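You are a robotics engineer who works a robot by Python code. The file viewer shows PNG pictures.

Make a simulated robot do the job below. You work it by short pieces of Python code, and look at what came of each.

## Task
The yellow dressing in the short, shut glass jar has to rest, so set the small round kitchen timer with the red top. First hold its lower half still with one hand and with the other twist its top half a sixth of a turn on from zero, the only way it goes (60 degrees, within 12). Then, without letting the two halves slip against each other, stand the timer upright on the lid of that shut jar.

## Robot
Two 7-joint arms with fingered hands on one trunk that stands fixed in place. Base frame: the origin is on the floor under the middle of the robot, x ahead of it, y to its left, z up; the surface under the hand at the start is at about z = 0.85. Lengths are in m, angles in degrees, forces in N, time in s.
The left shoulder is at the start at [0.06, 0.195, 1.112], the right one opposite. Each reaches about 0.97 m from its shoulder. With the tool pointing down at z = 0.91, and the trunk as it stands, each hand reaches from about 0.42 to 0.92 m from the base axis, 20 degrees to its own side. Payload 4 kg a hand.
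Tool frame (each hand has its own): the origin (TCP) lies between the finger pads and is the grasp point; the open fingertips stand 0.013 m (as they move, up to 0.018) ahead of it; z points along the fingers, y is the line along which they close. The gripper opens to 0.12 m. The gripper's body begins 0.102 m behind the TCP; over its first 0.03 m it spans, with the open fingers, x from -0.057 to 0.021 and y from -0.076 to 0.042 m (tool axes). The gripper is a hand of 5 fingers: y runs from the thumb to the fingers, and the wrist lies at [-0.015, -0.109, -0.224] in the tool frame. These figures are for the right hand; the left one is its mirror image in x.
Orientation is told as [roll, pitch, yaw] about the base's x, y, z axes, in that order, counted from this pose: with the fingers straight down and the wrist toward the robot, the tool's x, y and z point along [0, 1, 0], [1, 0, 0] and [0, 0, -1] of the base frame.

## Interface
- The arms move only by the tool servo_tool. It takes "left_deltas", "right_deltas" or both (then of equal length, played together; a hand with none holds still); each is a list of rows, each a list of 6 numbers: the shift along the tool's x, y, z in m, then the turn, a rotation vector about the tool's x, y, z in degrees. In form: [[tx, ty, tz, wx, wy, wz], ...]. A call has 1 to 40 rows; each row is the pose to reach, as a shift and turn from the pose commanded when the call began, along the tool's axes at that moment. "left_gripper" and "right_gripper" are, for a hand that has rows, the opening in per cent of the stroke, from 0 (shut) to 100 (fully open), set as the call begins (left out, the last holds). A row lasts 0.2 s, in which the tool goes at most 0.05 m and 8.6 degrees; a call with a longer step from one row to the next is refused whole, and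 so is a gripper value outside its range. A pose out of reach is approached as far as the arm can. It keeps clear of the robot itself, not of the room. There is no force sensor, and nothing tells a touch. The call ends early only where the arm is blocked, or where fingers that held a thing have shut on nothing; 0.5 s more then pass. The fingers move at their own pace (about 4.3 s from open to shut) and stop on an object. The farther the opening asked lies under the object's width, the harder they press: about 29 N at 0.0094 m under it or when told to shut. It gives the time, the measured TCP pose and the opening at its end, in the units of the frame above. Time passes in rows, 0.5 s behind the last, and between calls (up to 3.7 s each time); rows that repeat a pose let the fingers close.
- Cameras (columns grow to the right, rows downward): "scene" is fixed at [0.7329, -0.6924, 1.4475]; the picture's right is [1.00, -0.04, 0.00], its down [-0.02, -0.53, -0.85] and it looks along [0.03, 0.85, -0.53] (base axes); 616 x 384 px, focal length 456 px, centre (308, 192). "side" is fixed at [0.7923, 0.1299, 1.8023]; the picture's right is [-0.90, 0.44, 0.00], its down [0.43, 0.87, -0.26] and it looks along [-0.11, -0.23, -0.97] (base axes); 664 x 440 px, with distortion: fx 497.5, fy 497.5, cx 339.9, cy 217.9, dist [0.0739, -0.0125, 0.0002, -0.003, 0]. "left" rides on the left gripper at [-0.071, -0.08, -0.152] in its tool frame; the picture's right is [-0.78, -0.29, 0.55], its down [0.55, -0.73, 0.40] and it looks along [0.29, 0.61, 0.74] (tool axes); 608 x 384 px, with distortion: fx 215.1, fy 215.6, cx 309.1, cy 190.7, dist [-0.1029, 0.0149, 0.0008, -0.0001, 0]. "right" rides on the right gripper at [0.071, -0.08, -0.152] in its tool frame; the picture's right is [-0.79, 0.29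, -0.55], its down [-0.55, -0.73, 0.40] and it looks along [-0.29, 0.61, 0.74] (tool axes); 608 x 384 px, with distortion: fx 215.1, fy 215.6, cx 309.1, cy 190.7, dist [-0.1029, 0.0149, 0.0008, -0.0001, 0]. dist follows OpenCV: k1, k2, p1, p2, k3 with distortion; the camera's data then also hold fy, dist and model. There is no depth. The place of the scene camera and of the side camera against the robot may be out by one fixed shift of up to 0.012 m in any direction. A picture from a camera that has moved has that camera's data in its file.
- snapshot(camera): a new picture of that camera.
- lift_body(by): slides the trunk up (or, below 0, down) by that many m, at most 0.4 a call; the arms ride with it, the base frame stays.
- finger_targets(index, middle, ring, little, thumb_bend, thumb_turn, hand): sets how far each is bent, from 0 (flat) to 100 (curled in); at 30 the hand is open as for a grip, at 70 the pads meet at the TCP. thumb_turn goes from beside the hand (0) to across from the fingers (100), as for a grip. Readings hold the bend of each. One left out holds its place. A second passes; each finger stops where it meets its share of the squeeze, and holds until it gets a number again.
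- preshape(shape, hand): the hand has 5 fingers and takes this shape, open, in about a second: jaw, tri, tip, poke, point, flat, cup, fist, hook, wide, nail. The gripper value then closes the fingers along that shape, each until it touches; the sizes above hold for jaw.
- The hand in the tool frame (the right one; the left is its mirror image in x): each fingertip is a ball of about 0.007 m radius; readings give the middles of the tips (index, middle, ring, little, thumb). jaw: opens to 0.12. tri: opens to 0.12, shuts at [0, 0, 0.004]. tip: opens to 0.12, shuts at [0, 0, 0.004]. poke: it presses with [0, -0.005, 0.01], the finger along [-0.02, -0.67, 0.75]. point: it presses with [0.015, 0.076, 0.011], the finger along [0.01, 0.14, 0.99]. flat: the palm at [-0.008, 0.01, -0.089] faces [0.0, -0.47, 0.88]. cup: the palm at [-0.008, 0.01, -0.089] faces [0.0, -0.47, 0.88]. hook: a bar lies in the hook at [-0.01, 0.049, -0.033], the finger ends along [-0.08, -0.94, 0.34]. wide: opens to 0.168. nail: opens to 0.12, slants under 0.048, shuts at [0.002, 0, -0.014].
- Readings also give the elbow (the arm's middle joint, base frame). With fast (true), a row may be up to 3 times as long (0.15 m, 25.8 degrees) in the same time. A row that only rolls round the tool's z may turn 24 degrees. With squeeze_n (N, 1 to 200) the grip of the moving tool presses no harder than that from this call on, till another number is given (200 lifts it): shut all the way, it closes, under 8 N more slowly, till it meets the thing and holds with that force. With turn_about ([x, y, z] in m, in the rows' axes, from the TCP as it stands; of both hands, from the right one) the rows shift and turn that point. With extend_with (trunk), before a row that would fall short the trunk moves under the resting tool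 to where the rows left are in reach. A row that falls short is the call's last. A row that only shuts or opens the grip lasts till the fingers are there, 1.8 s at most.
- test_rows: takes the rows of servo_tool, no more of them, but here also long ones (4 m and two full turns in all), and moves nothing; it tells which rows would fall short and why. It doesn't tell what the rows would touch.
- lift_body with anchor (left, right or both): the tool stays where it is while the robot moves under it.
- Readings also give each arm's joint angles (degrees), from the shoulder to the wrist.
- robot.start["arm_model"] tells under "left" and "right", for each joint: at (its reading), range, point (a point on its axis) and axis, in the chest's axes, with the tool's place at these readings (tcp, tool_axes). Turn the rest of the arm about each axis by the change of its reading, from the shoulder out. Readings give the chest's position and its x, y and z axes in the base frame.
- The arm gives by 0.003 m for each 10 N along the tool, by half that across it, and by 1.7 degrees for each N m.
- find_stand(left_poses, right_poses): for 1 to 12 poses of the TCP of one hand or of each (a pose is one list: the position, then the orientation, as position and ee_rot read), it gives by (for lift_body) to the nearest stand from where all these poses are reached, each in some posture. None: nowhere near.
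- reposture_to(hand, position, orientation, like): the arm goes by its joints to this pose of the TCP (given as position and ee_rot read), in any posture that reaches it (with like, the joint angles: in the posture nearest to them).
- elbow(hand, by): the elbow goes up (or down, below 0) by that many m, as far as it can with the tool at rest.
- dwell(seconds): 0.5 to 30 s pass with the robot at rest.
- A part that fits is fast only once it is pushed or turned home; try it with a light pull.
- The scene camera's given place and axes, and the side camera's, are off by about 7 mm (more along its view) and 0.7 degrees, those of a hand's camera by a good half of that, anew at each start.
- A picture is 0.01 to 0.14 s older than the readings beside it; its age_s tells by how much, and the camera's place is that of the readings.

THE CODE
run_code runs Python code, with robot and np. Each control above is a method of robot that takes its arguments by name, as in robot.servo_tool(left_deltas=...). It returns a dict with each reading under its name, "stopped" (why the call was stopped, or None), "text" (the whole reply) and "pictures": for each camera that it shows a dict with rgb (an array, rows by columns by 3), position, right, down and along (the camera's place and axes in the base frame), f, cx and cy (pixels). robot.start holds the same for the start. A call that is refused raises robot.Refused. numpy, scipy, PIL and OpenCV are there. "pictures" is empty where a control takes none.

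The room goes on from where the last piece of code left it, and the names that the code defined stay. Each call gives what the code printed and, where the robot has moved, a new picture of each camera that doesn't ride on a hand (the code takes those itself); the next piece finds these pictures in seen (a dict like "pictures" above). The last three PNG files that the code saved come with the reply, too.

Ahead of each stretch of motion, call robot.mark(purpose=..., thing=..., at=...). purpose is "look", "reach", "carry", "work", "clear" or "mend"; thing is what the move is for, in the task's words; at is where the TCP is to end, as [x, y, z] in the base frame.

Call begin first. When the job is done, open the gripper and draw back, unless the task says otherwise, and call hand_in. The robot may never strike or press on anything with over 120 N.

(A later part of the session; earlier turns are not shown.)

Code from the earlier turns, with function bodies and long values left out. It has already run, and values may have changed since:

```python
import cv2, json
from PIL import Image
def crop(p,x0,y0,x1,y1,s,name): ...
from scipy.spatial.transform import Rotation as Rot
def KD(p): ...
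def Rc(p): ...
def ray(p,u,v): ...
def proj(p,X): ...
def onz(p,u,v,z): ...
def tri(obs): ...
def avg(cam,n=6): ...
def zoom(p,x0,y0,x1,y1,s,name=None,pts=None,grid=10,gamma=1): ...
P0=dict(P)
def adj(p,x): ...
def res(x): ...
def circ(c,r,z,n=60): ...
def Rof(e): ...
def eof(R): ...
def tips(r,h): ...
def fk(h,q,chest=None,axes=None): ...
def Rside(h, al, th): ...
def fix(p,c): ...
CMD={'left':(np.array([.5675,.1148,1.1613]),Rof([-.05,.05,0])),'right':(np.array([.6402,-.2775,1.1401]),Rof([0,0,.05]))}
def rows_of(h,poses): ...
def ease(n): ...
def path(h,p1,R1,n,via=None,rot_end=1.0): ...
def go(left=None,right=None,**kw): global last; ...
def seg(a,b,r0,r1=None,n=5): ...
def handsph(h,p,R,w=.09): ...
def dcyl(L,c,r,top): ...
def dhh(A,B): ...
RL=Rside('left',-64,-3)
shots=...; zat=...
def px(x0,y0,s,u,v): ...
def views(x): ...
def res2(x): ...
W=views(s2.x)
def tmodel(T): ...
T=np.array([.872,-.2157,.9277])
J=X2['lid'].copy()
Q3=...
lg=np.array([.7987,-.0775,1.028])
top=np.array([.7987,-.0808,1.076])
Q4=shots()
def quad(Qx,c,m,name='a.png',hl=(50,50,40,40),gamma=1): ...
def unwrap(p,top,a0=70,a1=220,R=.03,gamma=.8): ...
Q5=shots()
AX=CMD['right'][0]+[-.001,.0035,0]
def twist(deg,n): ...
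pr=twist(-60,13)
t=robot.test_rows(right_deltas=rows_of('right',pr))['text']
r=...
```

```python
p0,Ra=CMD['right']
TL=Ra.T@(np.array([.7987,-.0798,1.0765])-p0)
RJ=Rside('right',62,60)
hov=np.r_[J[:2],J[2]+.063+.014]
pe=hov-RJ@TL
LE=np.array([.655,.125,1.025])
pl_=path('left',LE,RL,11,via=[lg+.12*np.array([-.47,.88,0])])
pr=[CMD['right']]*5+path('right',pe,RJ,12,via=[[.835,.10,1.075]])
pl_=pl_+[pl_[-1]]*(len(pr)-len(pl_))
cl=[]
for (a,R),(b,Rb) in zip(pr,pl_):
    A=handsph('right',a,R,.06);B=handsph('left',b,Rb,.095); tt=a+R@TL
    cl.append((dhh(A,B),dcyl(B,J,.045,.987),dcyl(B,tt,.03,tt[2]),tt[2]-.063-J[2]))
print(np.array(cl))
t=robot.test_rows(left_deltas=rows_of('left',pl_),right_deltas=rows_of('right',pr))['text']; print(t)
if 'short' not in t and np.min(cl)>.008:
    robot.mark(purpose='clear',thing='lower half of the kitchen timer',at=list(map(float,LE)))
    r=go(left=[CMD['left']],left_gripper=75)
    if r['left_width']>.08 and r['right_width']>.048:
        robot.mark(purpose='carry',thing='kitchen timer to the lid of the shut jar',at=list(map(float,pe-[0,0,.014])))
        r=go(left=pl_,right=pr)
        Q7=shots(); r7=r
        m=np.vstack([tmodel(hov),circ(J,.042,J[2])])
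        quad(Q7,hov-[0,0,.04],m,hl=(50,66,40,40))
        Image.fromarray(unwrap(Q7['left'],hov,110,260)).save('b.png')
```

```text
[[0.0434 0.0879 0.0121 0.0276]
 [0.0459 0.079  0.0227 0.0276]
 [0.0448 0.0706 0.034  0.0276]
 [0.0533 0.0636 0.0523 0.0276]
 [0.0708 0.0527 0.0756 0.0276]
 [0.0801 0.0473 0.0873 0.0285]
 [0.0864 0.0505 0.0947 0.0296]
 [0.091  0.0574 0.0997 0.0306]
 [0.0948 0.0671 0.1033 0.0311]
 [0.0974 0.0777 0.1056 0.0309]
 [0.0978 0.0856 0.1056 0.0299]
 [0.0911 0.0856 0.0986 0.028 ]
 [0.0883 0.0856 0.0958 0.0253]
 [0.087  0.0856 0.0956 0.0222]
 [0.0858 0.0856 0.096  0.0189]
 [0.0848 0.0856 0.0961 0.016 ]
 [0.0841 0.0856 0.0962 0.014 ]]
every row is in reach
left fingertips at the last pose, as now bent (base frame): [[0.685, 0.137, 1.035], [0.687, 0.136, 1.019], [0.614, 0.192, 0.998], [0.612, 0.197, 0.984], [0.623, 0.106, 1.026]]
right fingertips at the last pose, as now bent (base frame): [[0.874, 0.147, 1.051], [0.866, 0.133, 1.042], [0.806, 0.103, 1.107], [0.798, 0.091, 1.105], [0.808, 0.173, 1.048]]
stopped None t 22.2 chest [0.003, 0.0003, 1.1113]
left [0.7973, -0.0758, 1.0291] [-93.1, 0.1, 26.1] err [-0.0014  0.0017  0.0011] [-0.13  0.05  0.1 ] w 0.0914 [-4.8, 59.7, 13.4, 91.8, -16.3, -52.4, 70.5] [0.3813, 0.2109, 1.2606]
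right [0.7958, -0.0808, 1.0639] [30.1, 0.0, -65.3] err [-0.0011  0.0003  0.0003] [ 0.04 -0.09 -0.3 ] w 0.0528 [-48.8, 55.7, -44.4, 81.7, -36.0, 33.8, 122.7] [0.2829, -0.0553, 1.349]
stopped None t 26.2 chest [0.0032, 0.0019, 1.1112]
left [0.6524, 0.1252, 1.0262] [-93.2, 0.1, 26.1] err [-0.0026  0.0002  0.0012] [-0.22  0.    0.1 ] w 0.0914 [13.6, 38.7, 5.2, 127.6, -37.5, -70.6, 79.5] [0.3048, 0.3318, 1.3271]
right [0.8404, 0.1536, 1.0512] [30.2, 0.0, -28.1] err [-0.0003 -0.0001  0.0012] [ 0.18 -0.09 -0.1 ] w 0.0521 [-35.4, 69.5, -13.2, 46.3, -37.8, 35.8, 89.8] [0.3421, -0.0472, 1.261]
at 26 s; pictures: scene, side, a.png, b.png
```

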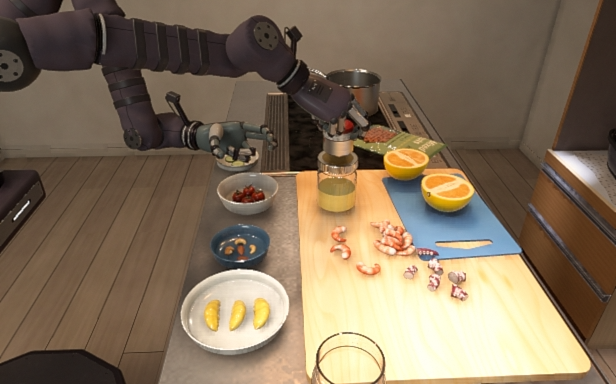

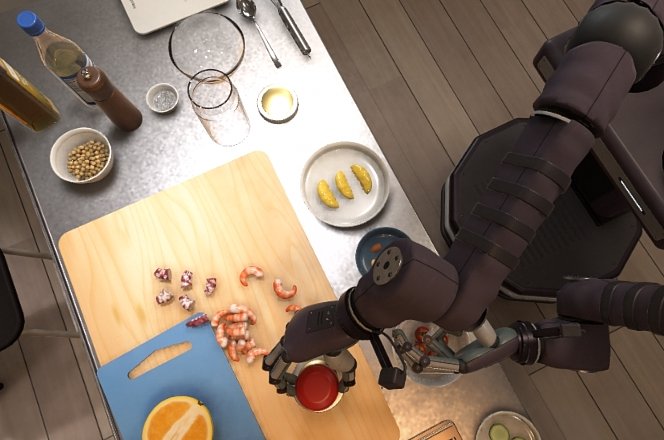

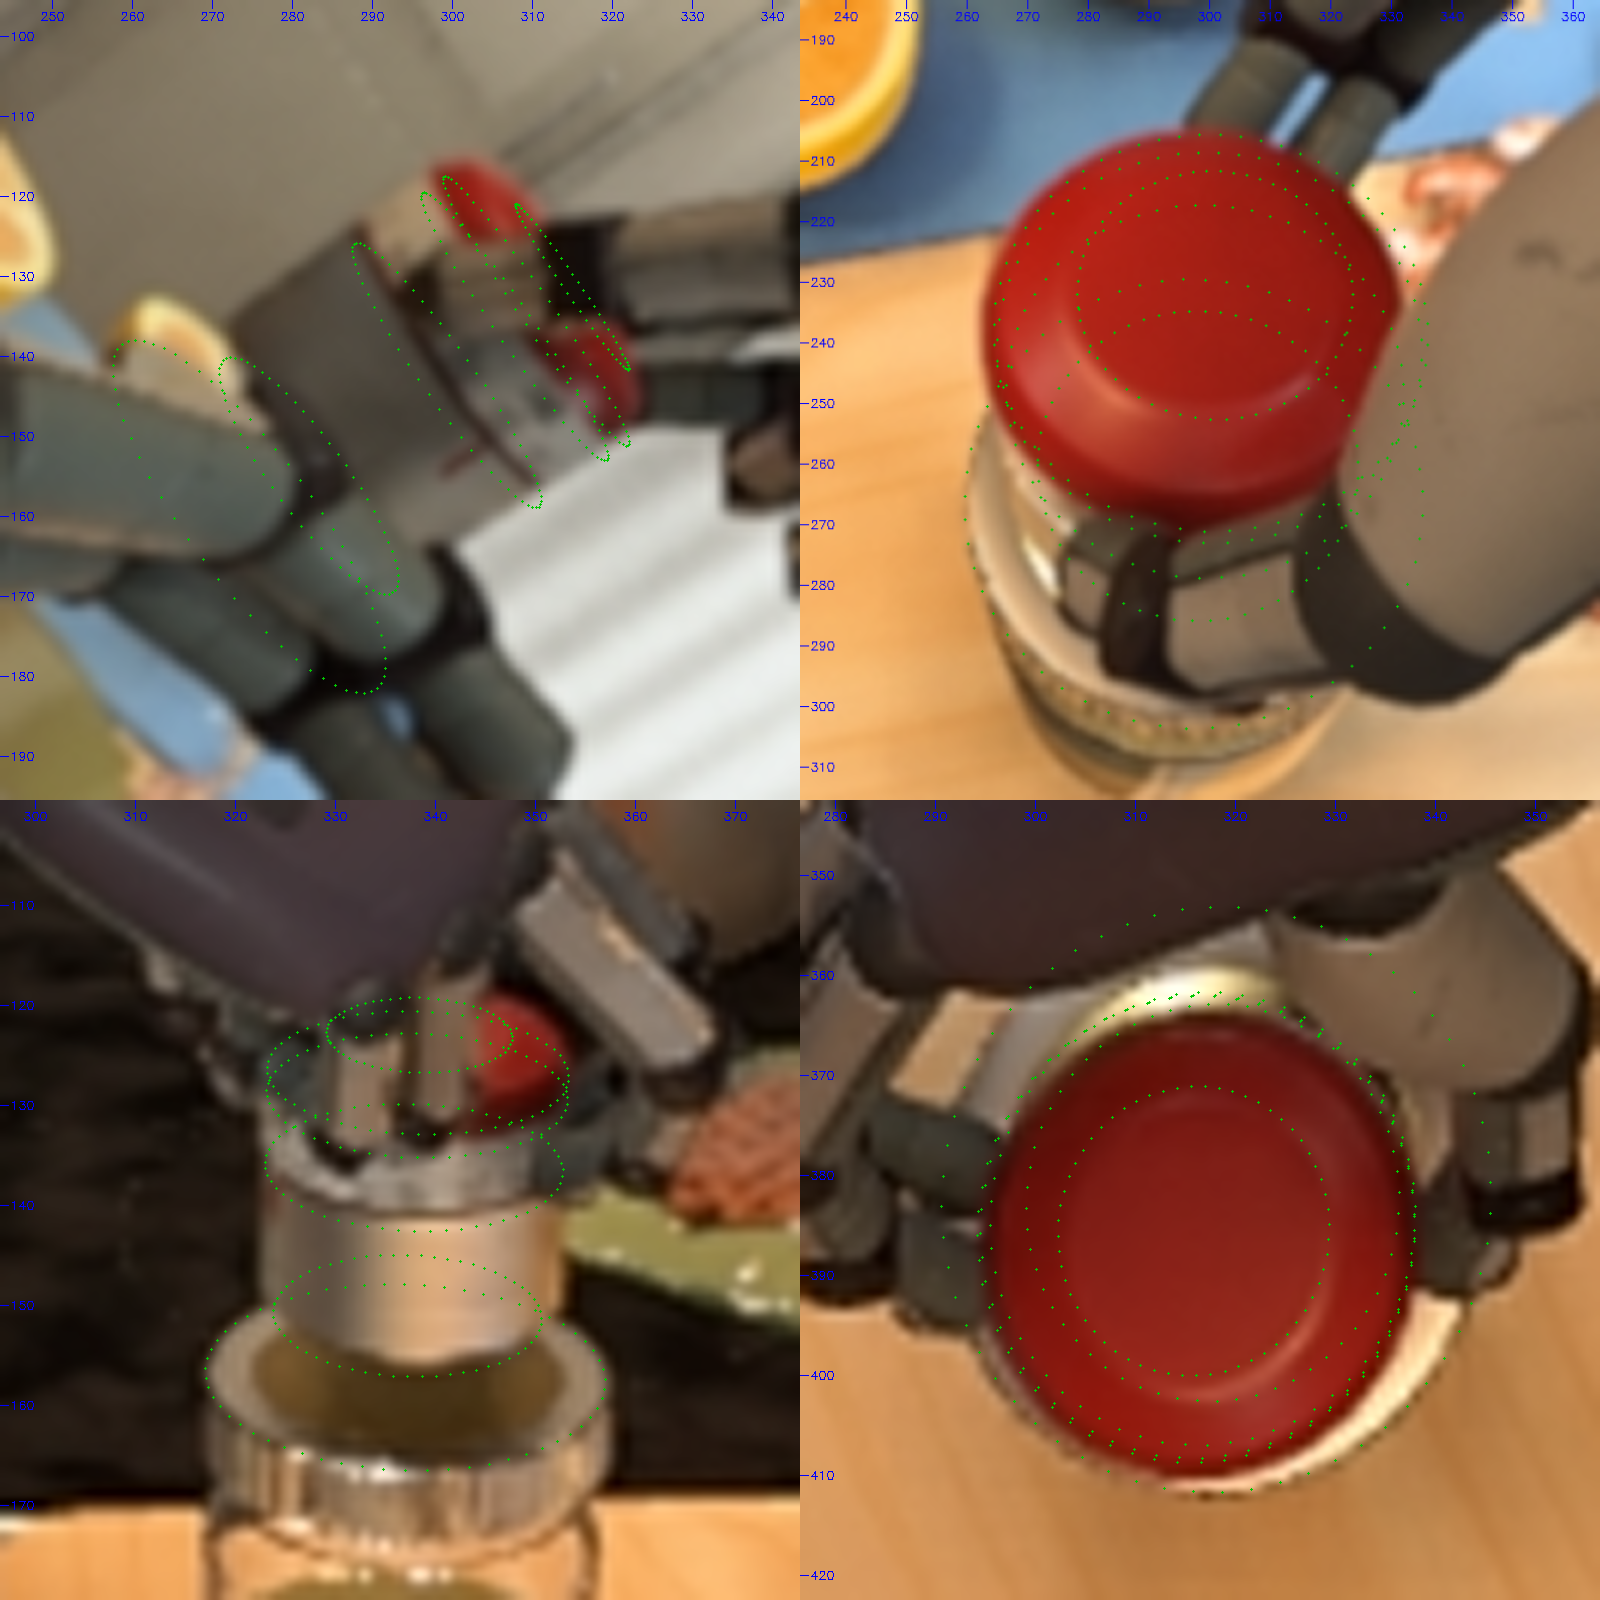

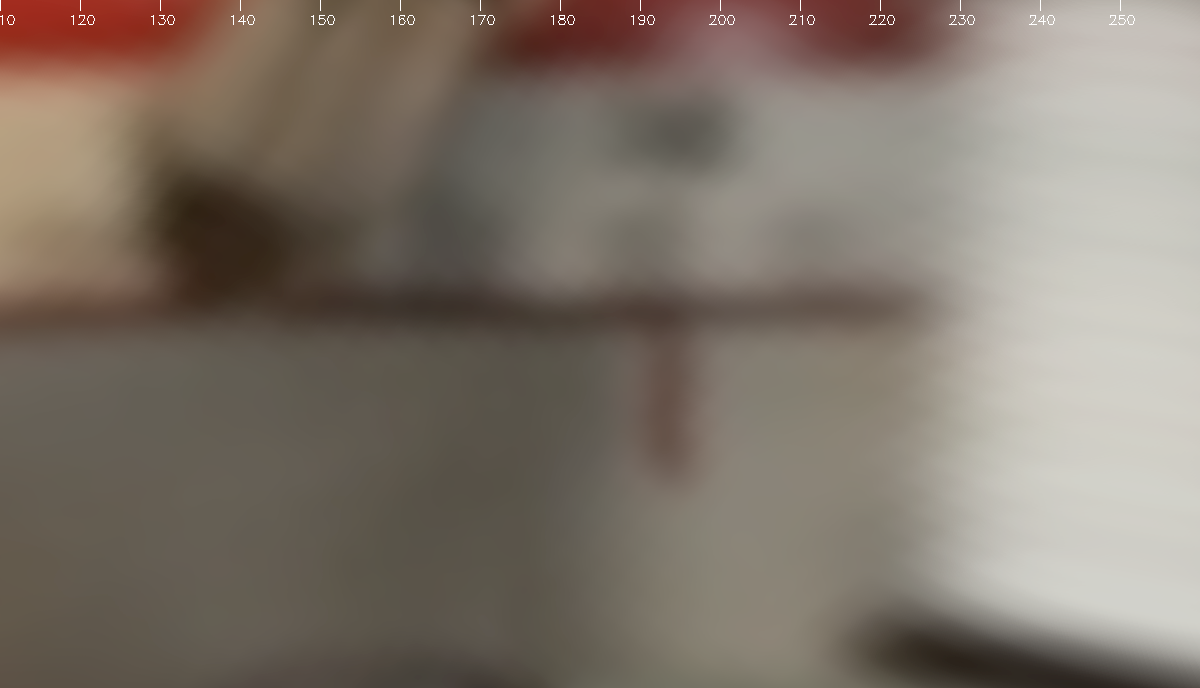

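```python
pd=CMD['right'][0]+[0,-.0028,-.0168]
robot.mark(purpose='carry',thing='kitchen timer to the lid of the shut jar',at=list(map(float,pd)))
r=go(right=path('right',pd,RJ,5))
Q8=shots(); r8=r
fin=np.r_[J[:2],J[2]+.063]
m=np.vstack([tmodel(fin),circ(J,.042,J[2])])
quad(Q8,fin-[0,0,.035],m,hl=(50,66,40,40))
print(r['right_fingertips'])
Image.fromarray(np.hstack([zoom(q['right'],250,190,350,310,7) for q in (Q7,Q8)])).save('b.png')
```

```text
stopped None t 28.3 chest [0.003, 0.0019, 1.1113]
left [0.6523, 0.1252, 1.0262] [-93.2, 0.1, 26.1] err [-0.0027  0.0002  0.0012] [-0.22  0.    0.1 ] w 0.0914 [13.6, 38.7, 5.2, 127.6, -37.5, -70.6, 79.5] [0.3048, 0.3318, 1.3271]
right [0.8405, 0.1492, 1.0343] [30.1, 0.0, -28.0] err [-0.0002 -0.0017  0.0011] [ 0.09 -0.05  0.  ] w 0.0521 [-35.9, 69.3, -15.2, 49.5, -37.6, 32.9, 91.3] [0.3403, -0.0441, 1.2649]
[[0.0087, 0.0331, 0.0057], [-0.0076, 0.0334, 0.0053], [-0.0242, -0.0059, -0.078], [-0.0378, -0.0069, -0.0837], [0.0013, -0.0367, 0.0042]]
at 28 s; pictures: scene, side, a.png, b.png
```

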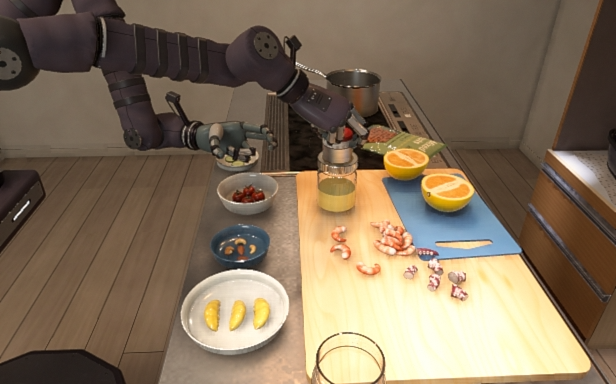

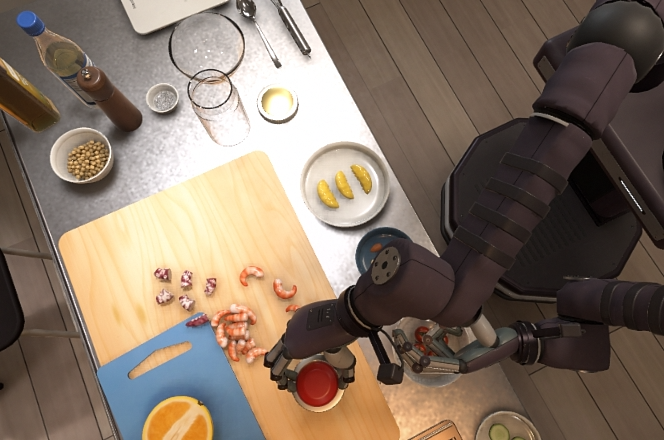

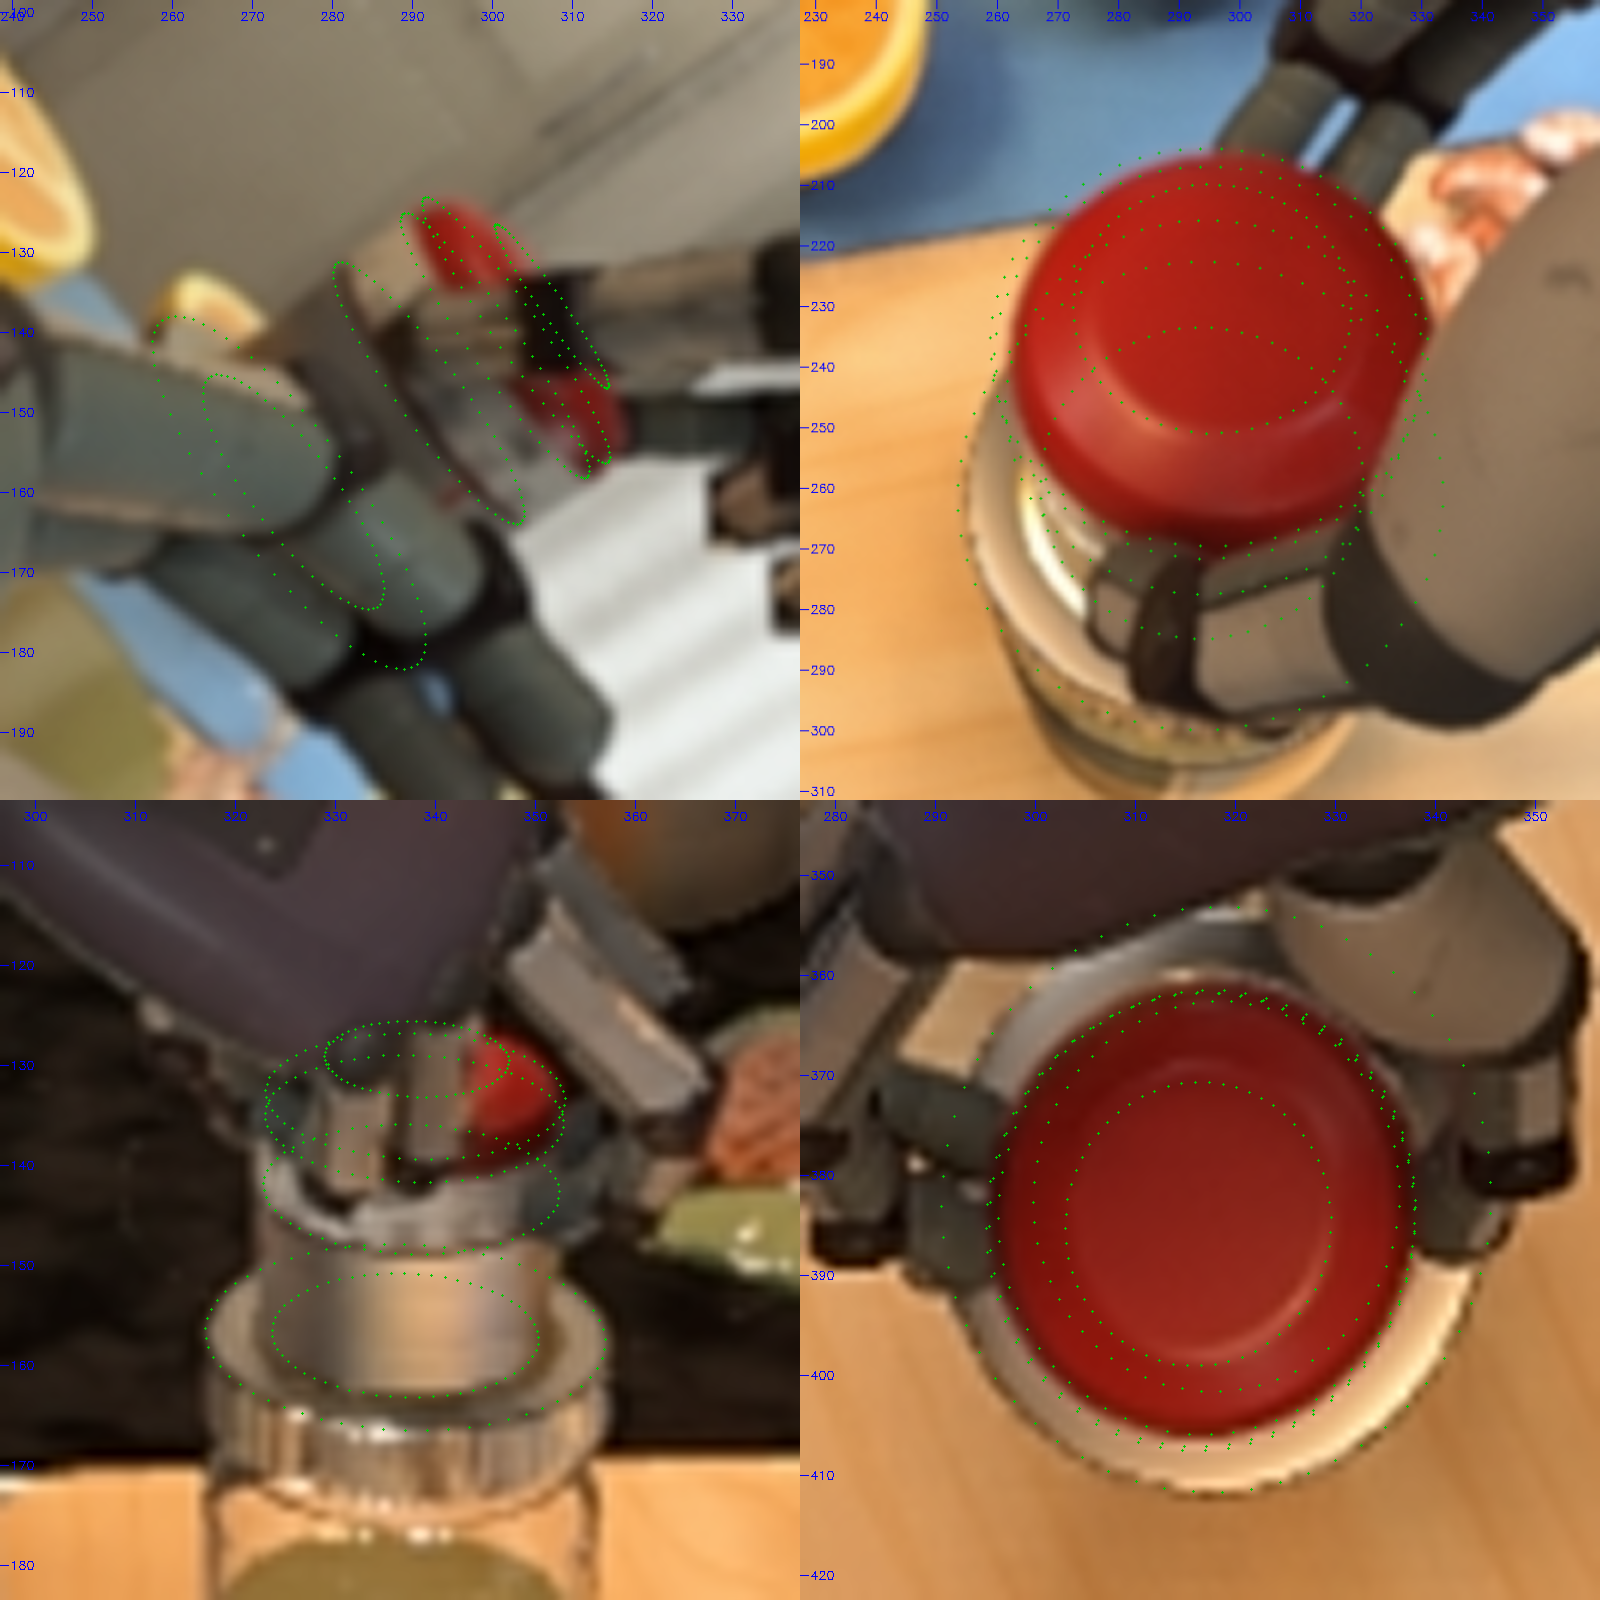

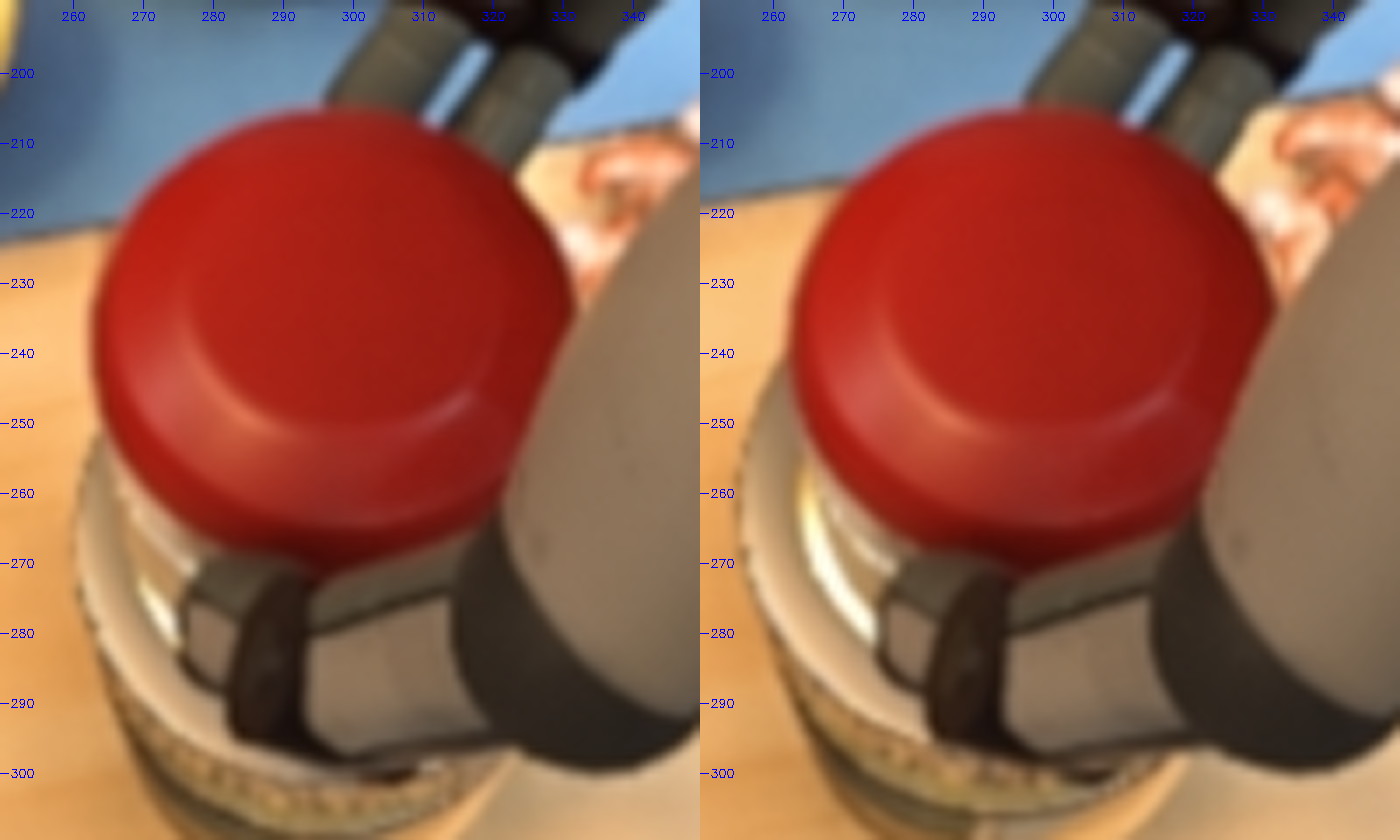

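```python
pe=np.array([.775,.075,1.115])
pr=path('right',pe,RJ,8,via=[pd-.07*RJ[:,2]])
B=handsph('left',*CMD['left'],.092)
print([(round(dhh(handsph('right',a,R,.09),B),3),round(dcyl(handsph('right',a,R,.09),J,.03,fin[2]),3)) for a,R in pr])
t=robot.test_rows(right_deltas=rows_of('right',pr))['text']; print(t)
if 'short' not in t:
    robot.mark(purpose='clear',thing='kitchen timer',at=list(map(float,pe)))
    r=go(right=[CMD['right']],right_gripper=75)
    if r['right_width']>.08:
        r=go(right=pr)
    Q9=shots(); r9=r
    quad(Q9,fin-[0,0,.035],m,hl=(50,66,40,40))
    Image.fromarray(np.vstack([unwrap(Q9['left'],fin,110,260),unwrap(Q9['right'],fin,110,260)])).resize((750,860),Image.LANCZOS).save('b.png')
    Image.fromarray(np.vstack([cv2.resize(cv2.absdiff(Q9[c]['rgb'],P0[c]['rgb']),(996,660)) for c in('scene','side')])).save('c.png')
```

```text
[(np.float64(0.071), np.float64(0.014)), (np.float64(0.069), np.float64(0.017)), (np.float64(0.068), np.float64(0.026)), (np.float64(0.067), np.float64(0.039)), (np.float64(0.068), np.float64(0.054)), (np.float64(0.071), np.float64(0.068)), (np.float64(0.076), np.float64(0.08)), (np.float64(0.079), np.float64(0.088))]
every row is in reach
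right fingertips at the last pose, as now bent (base frame): [[0.808, 0.068, 1.116], [0.801, 0.055, 1.108], [0.74, 0.025, 1.172], [0.732, 0.012, 1.17], [0.743, 0.095, 1.113]]
stopped None t 29.5 chest [0.003, 0.0018, 1.1113]
left [0.6524, 0.1251, 1.0262] [-93.2, 0.1, 26.1] err [-0.0026  0.0001  0.0012] [-0.22  0.    0.1 ] w 0.0914 [13.7, 38.7, 5.2, 127.6, -37.5, -70.6, 79.6] [0.3048, 0.3318, 1.3271]
right [0.8405, 0.149, 1.0342] [30.1, -0.1, -28.1] err [-0.0002 -0.0019  0.001 ] [ 0.04 -0.14 -0.1 ] w 0.091 [-35.8, 69.3, -15.1, 49.5, -37.6, 32.9, 91.3] [0.3403, -0.0441, 1.2649]
stopped None t 31.7 chest [0.0028, 0.0016, 1.1116]
left [0.6525, 0.125, 1.0261] [-93.2, 0.1, 26.1] err [-0.0025  0.      0.0011] [-0.22  0.    0.1 ] w 0.0914 [13.7, 38.8, 5.2, 127.5, -37.5, -70.6, 79.6] [0.3022, 0.3316, 1.3268]
right [0.7729, 0.0748, 1.1155] [30.2, 0.0, -28.0] err [-0.0021 -0.0002  0.0005] [ 0.18 -0.09 -0.  ] w 0.09 [-42.8, 46.9, -22.1, 78.1, -38.5, 26.5, 92.5] [0.2743, -0.0975, 1.3771]
at 32 s; pictures: scene, side, a.png, b.png, c.png
```

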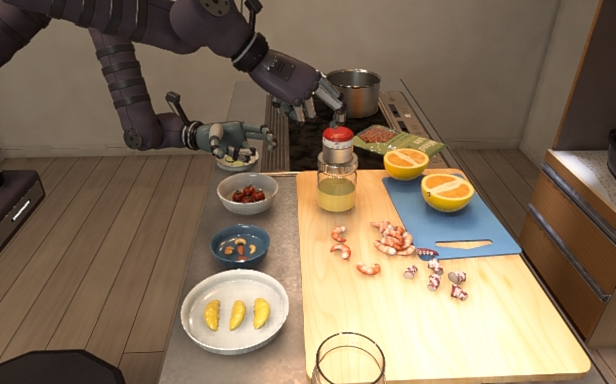

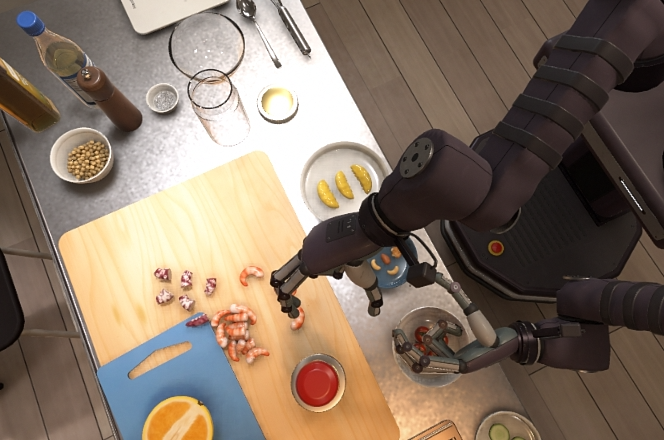

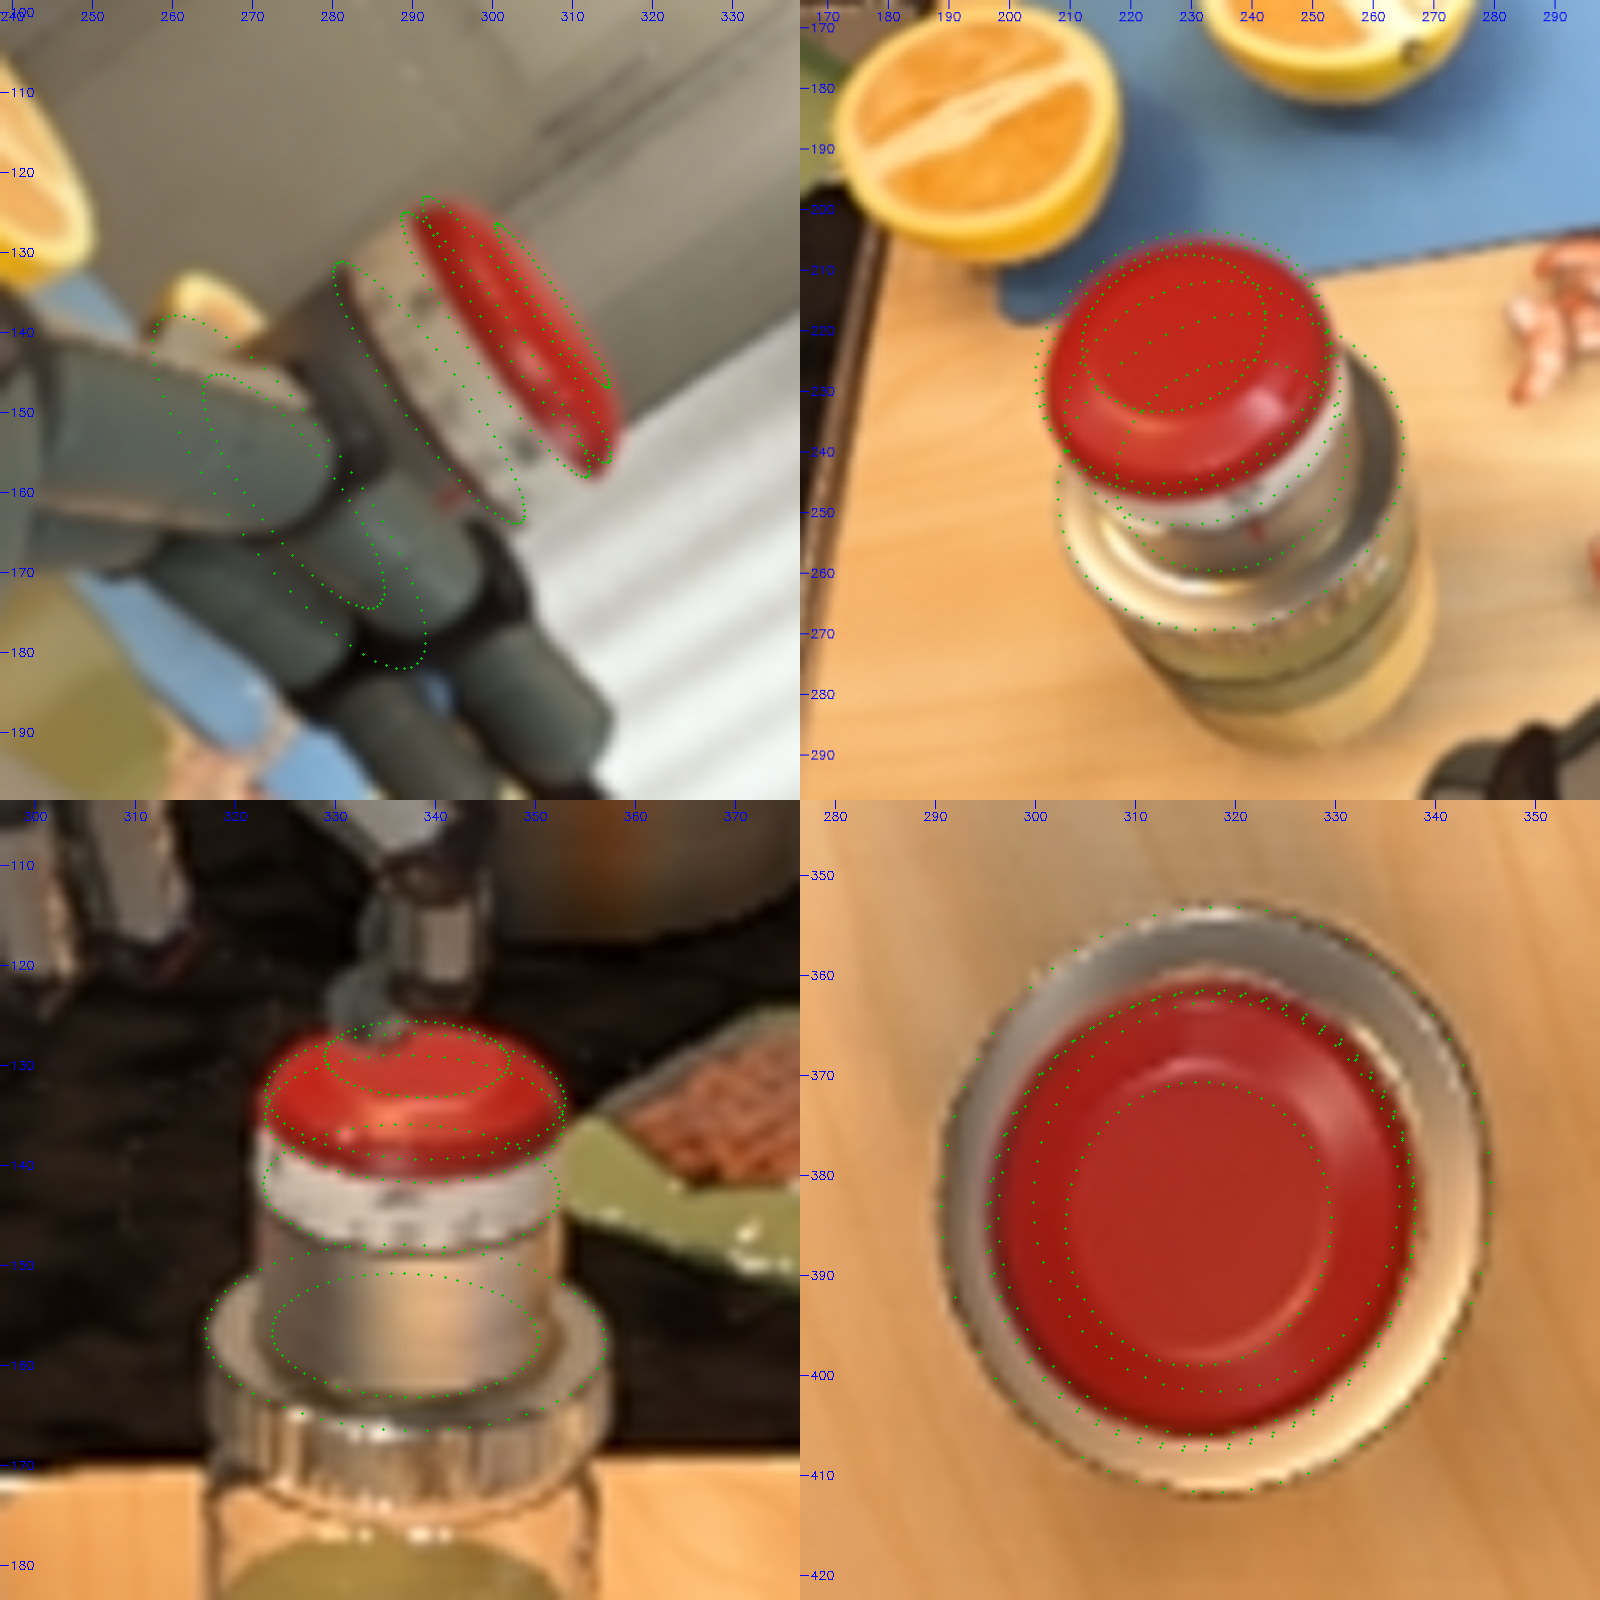

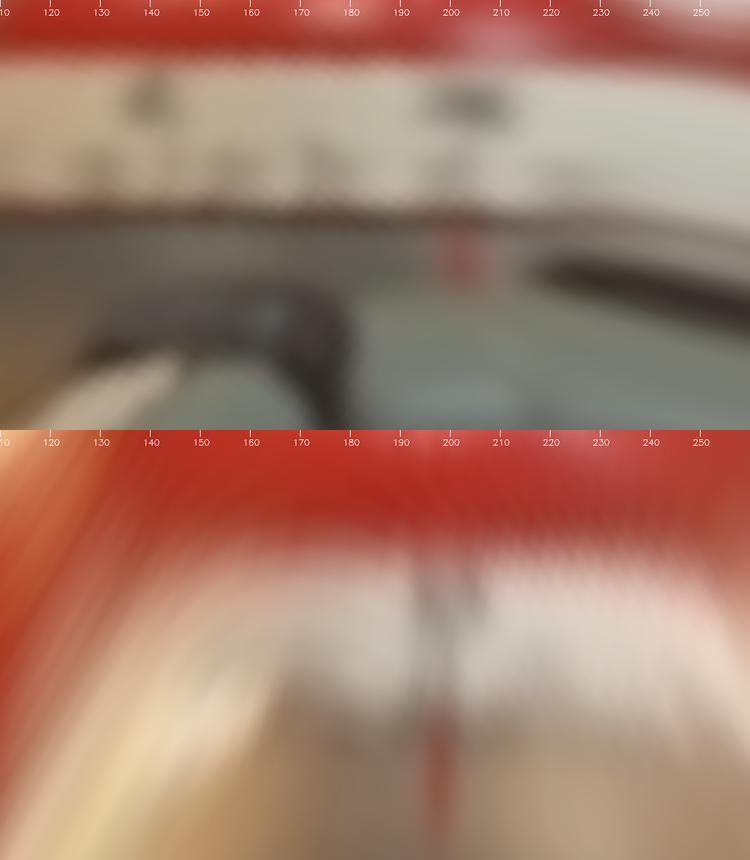

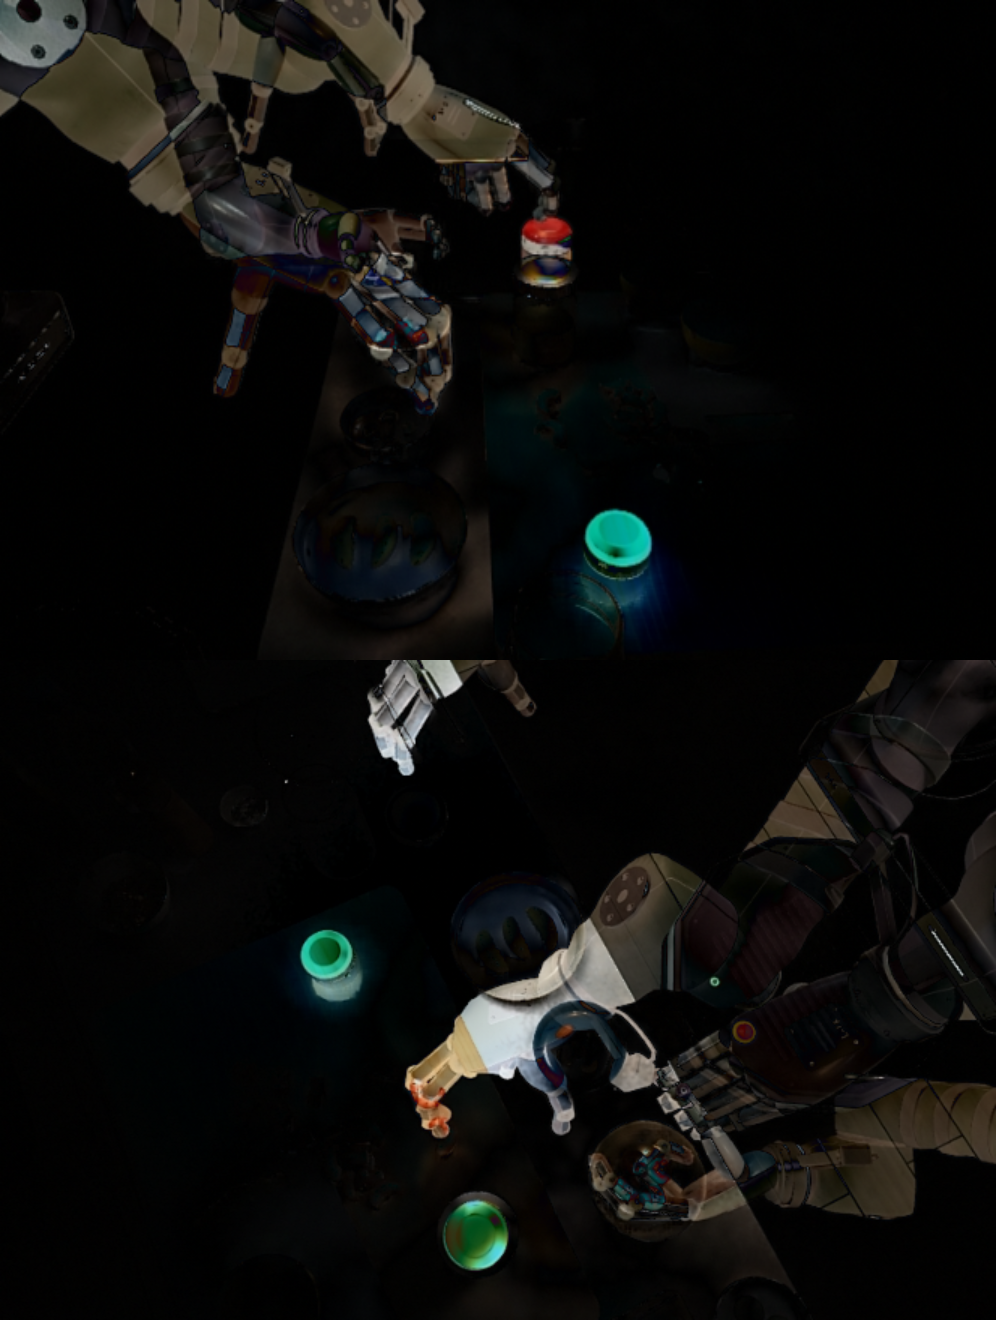

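Request:
hand_in()

```text
Handed in.
```

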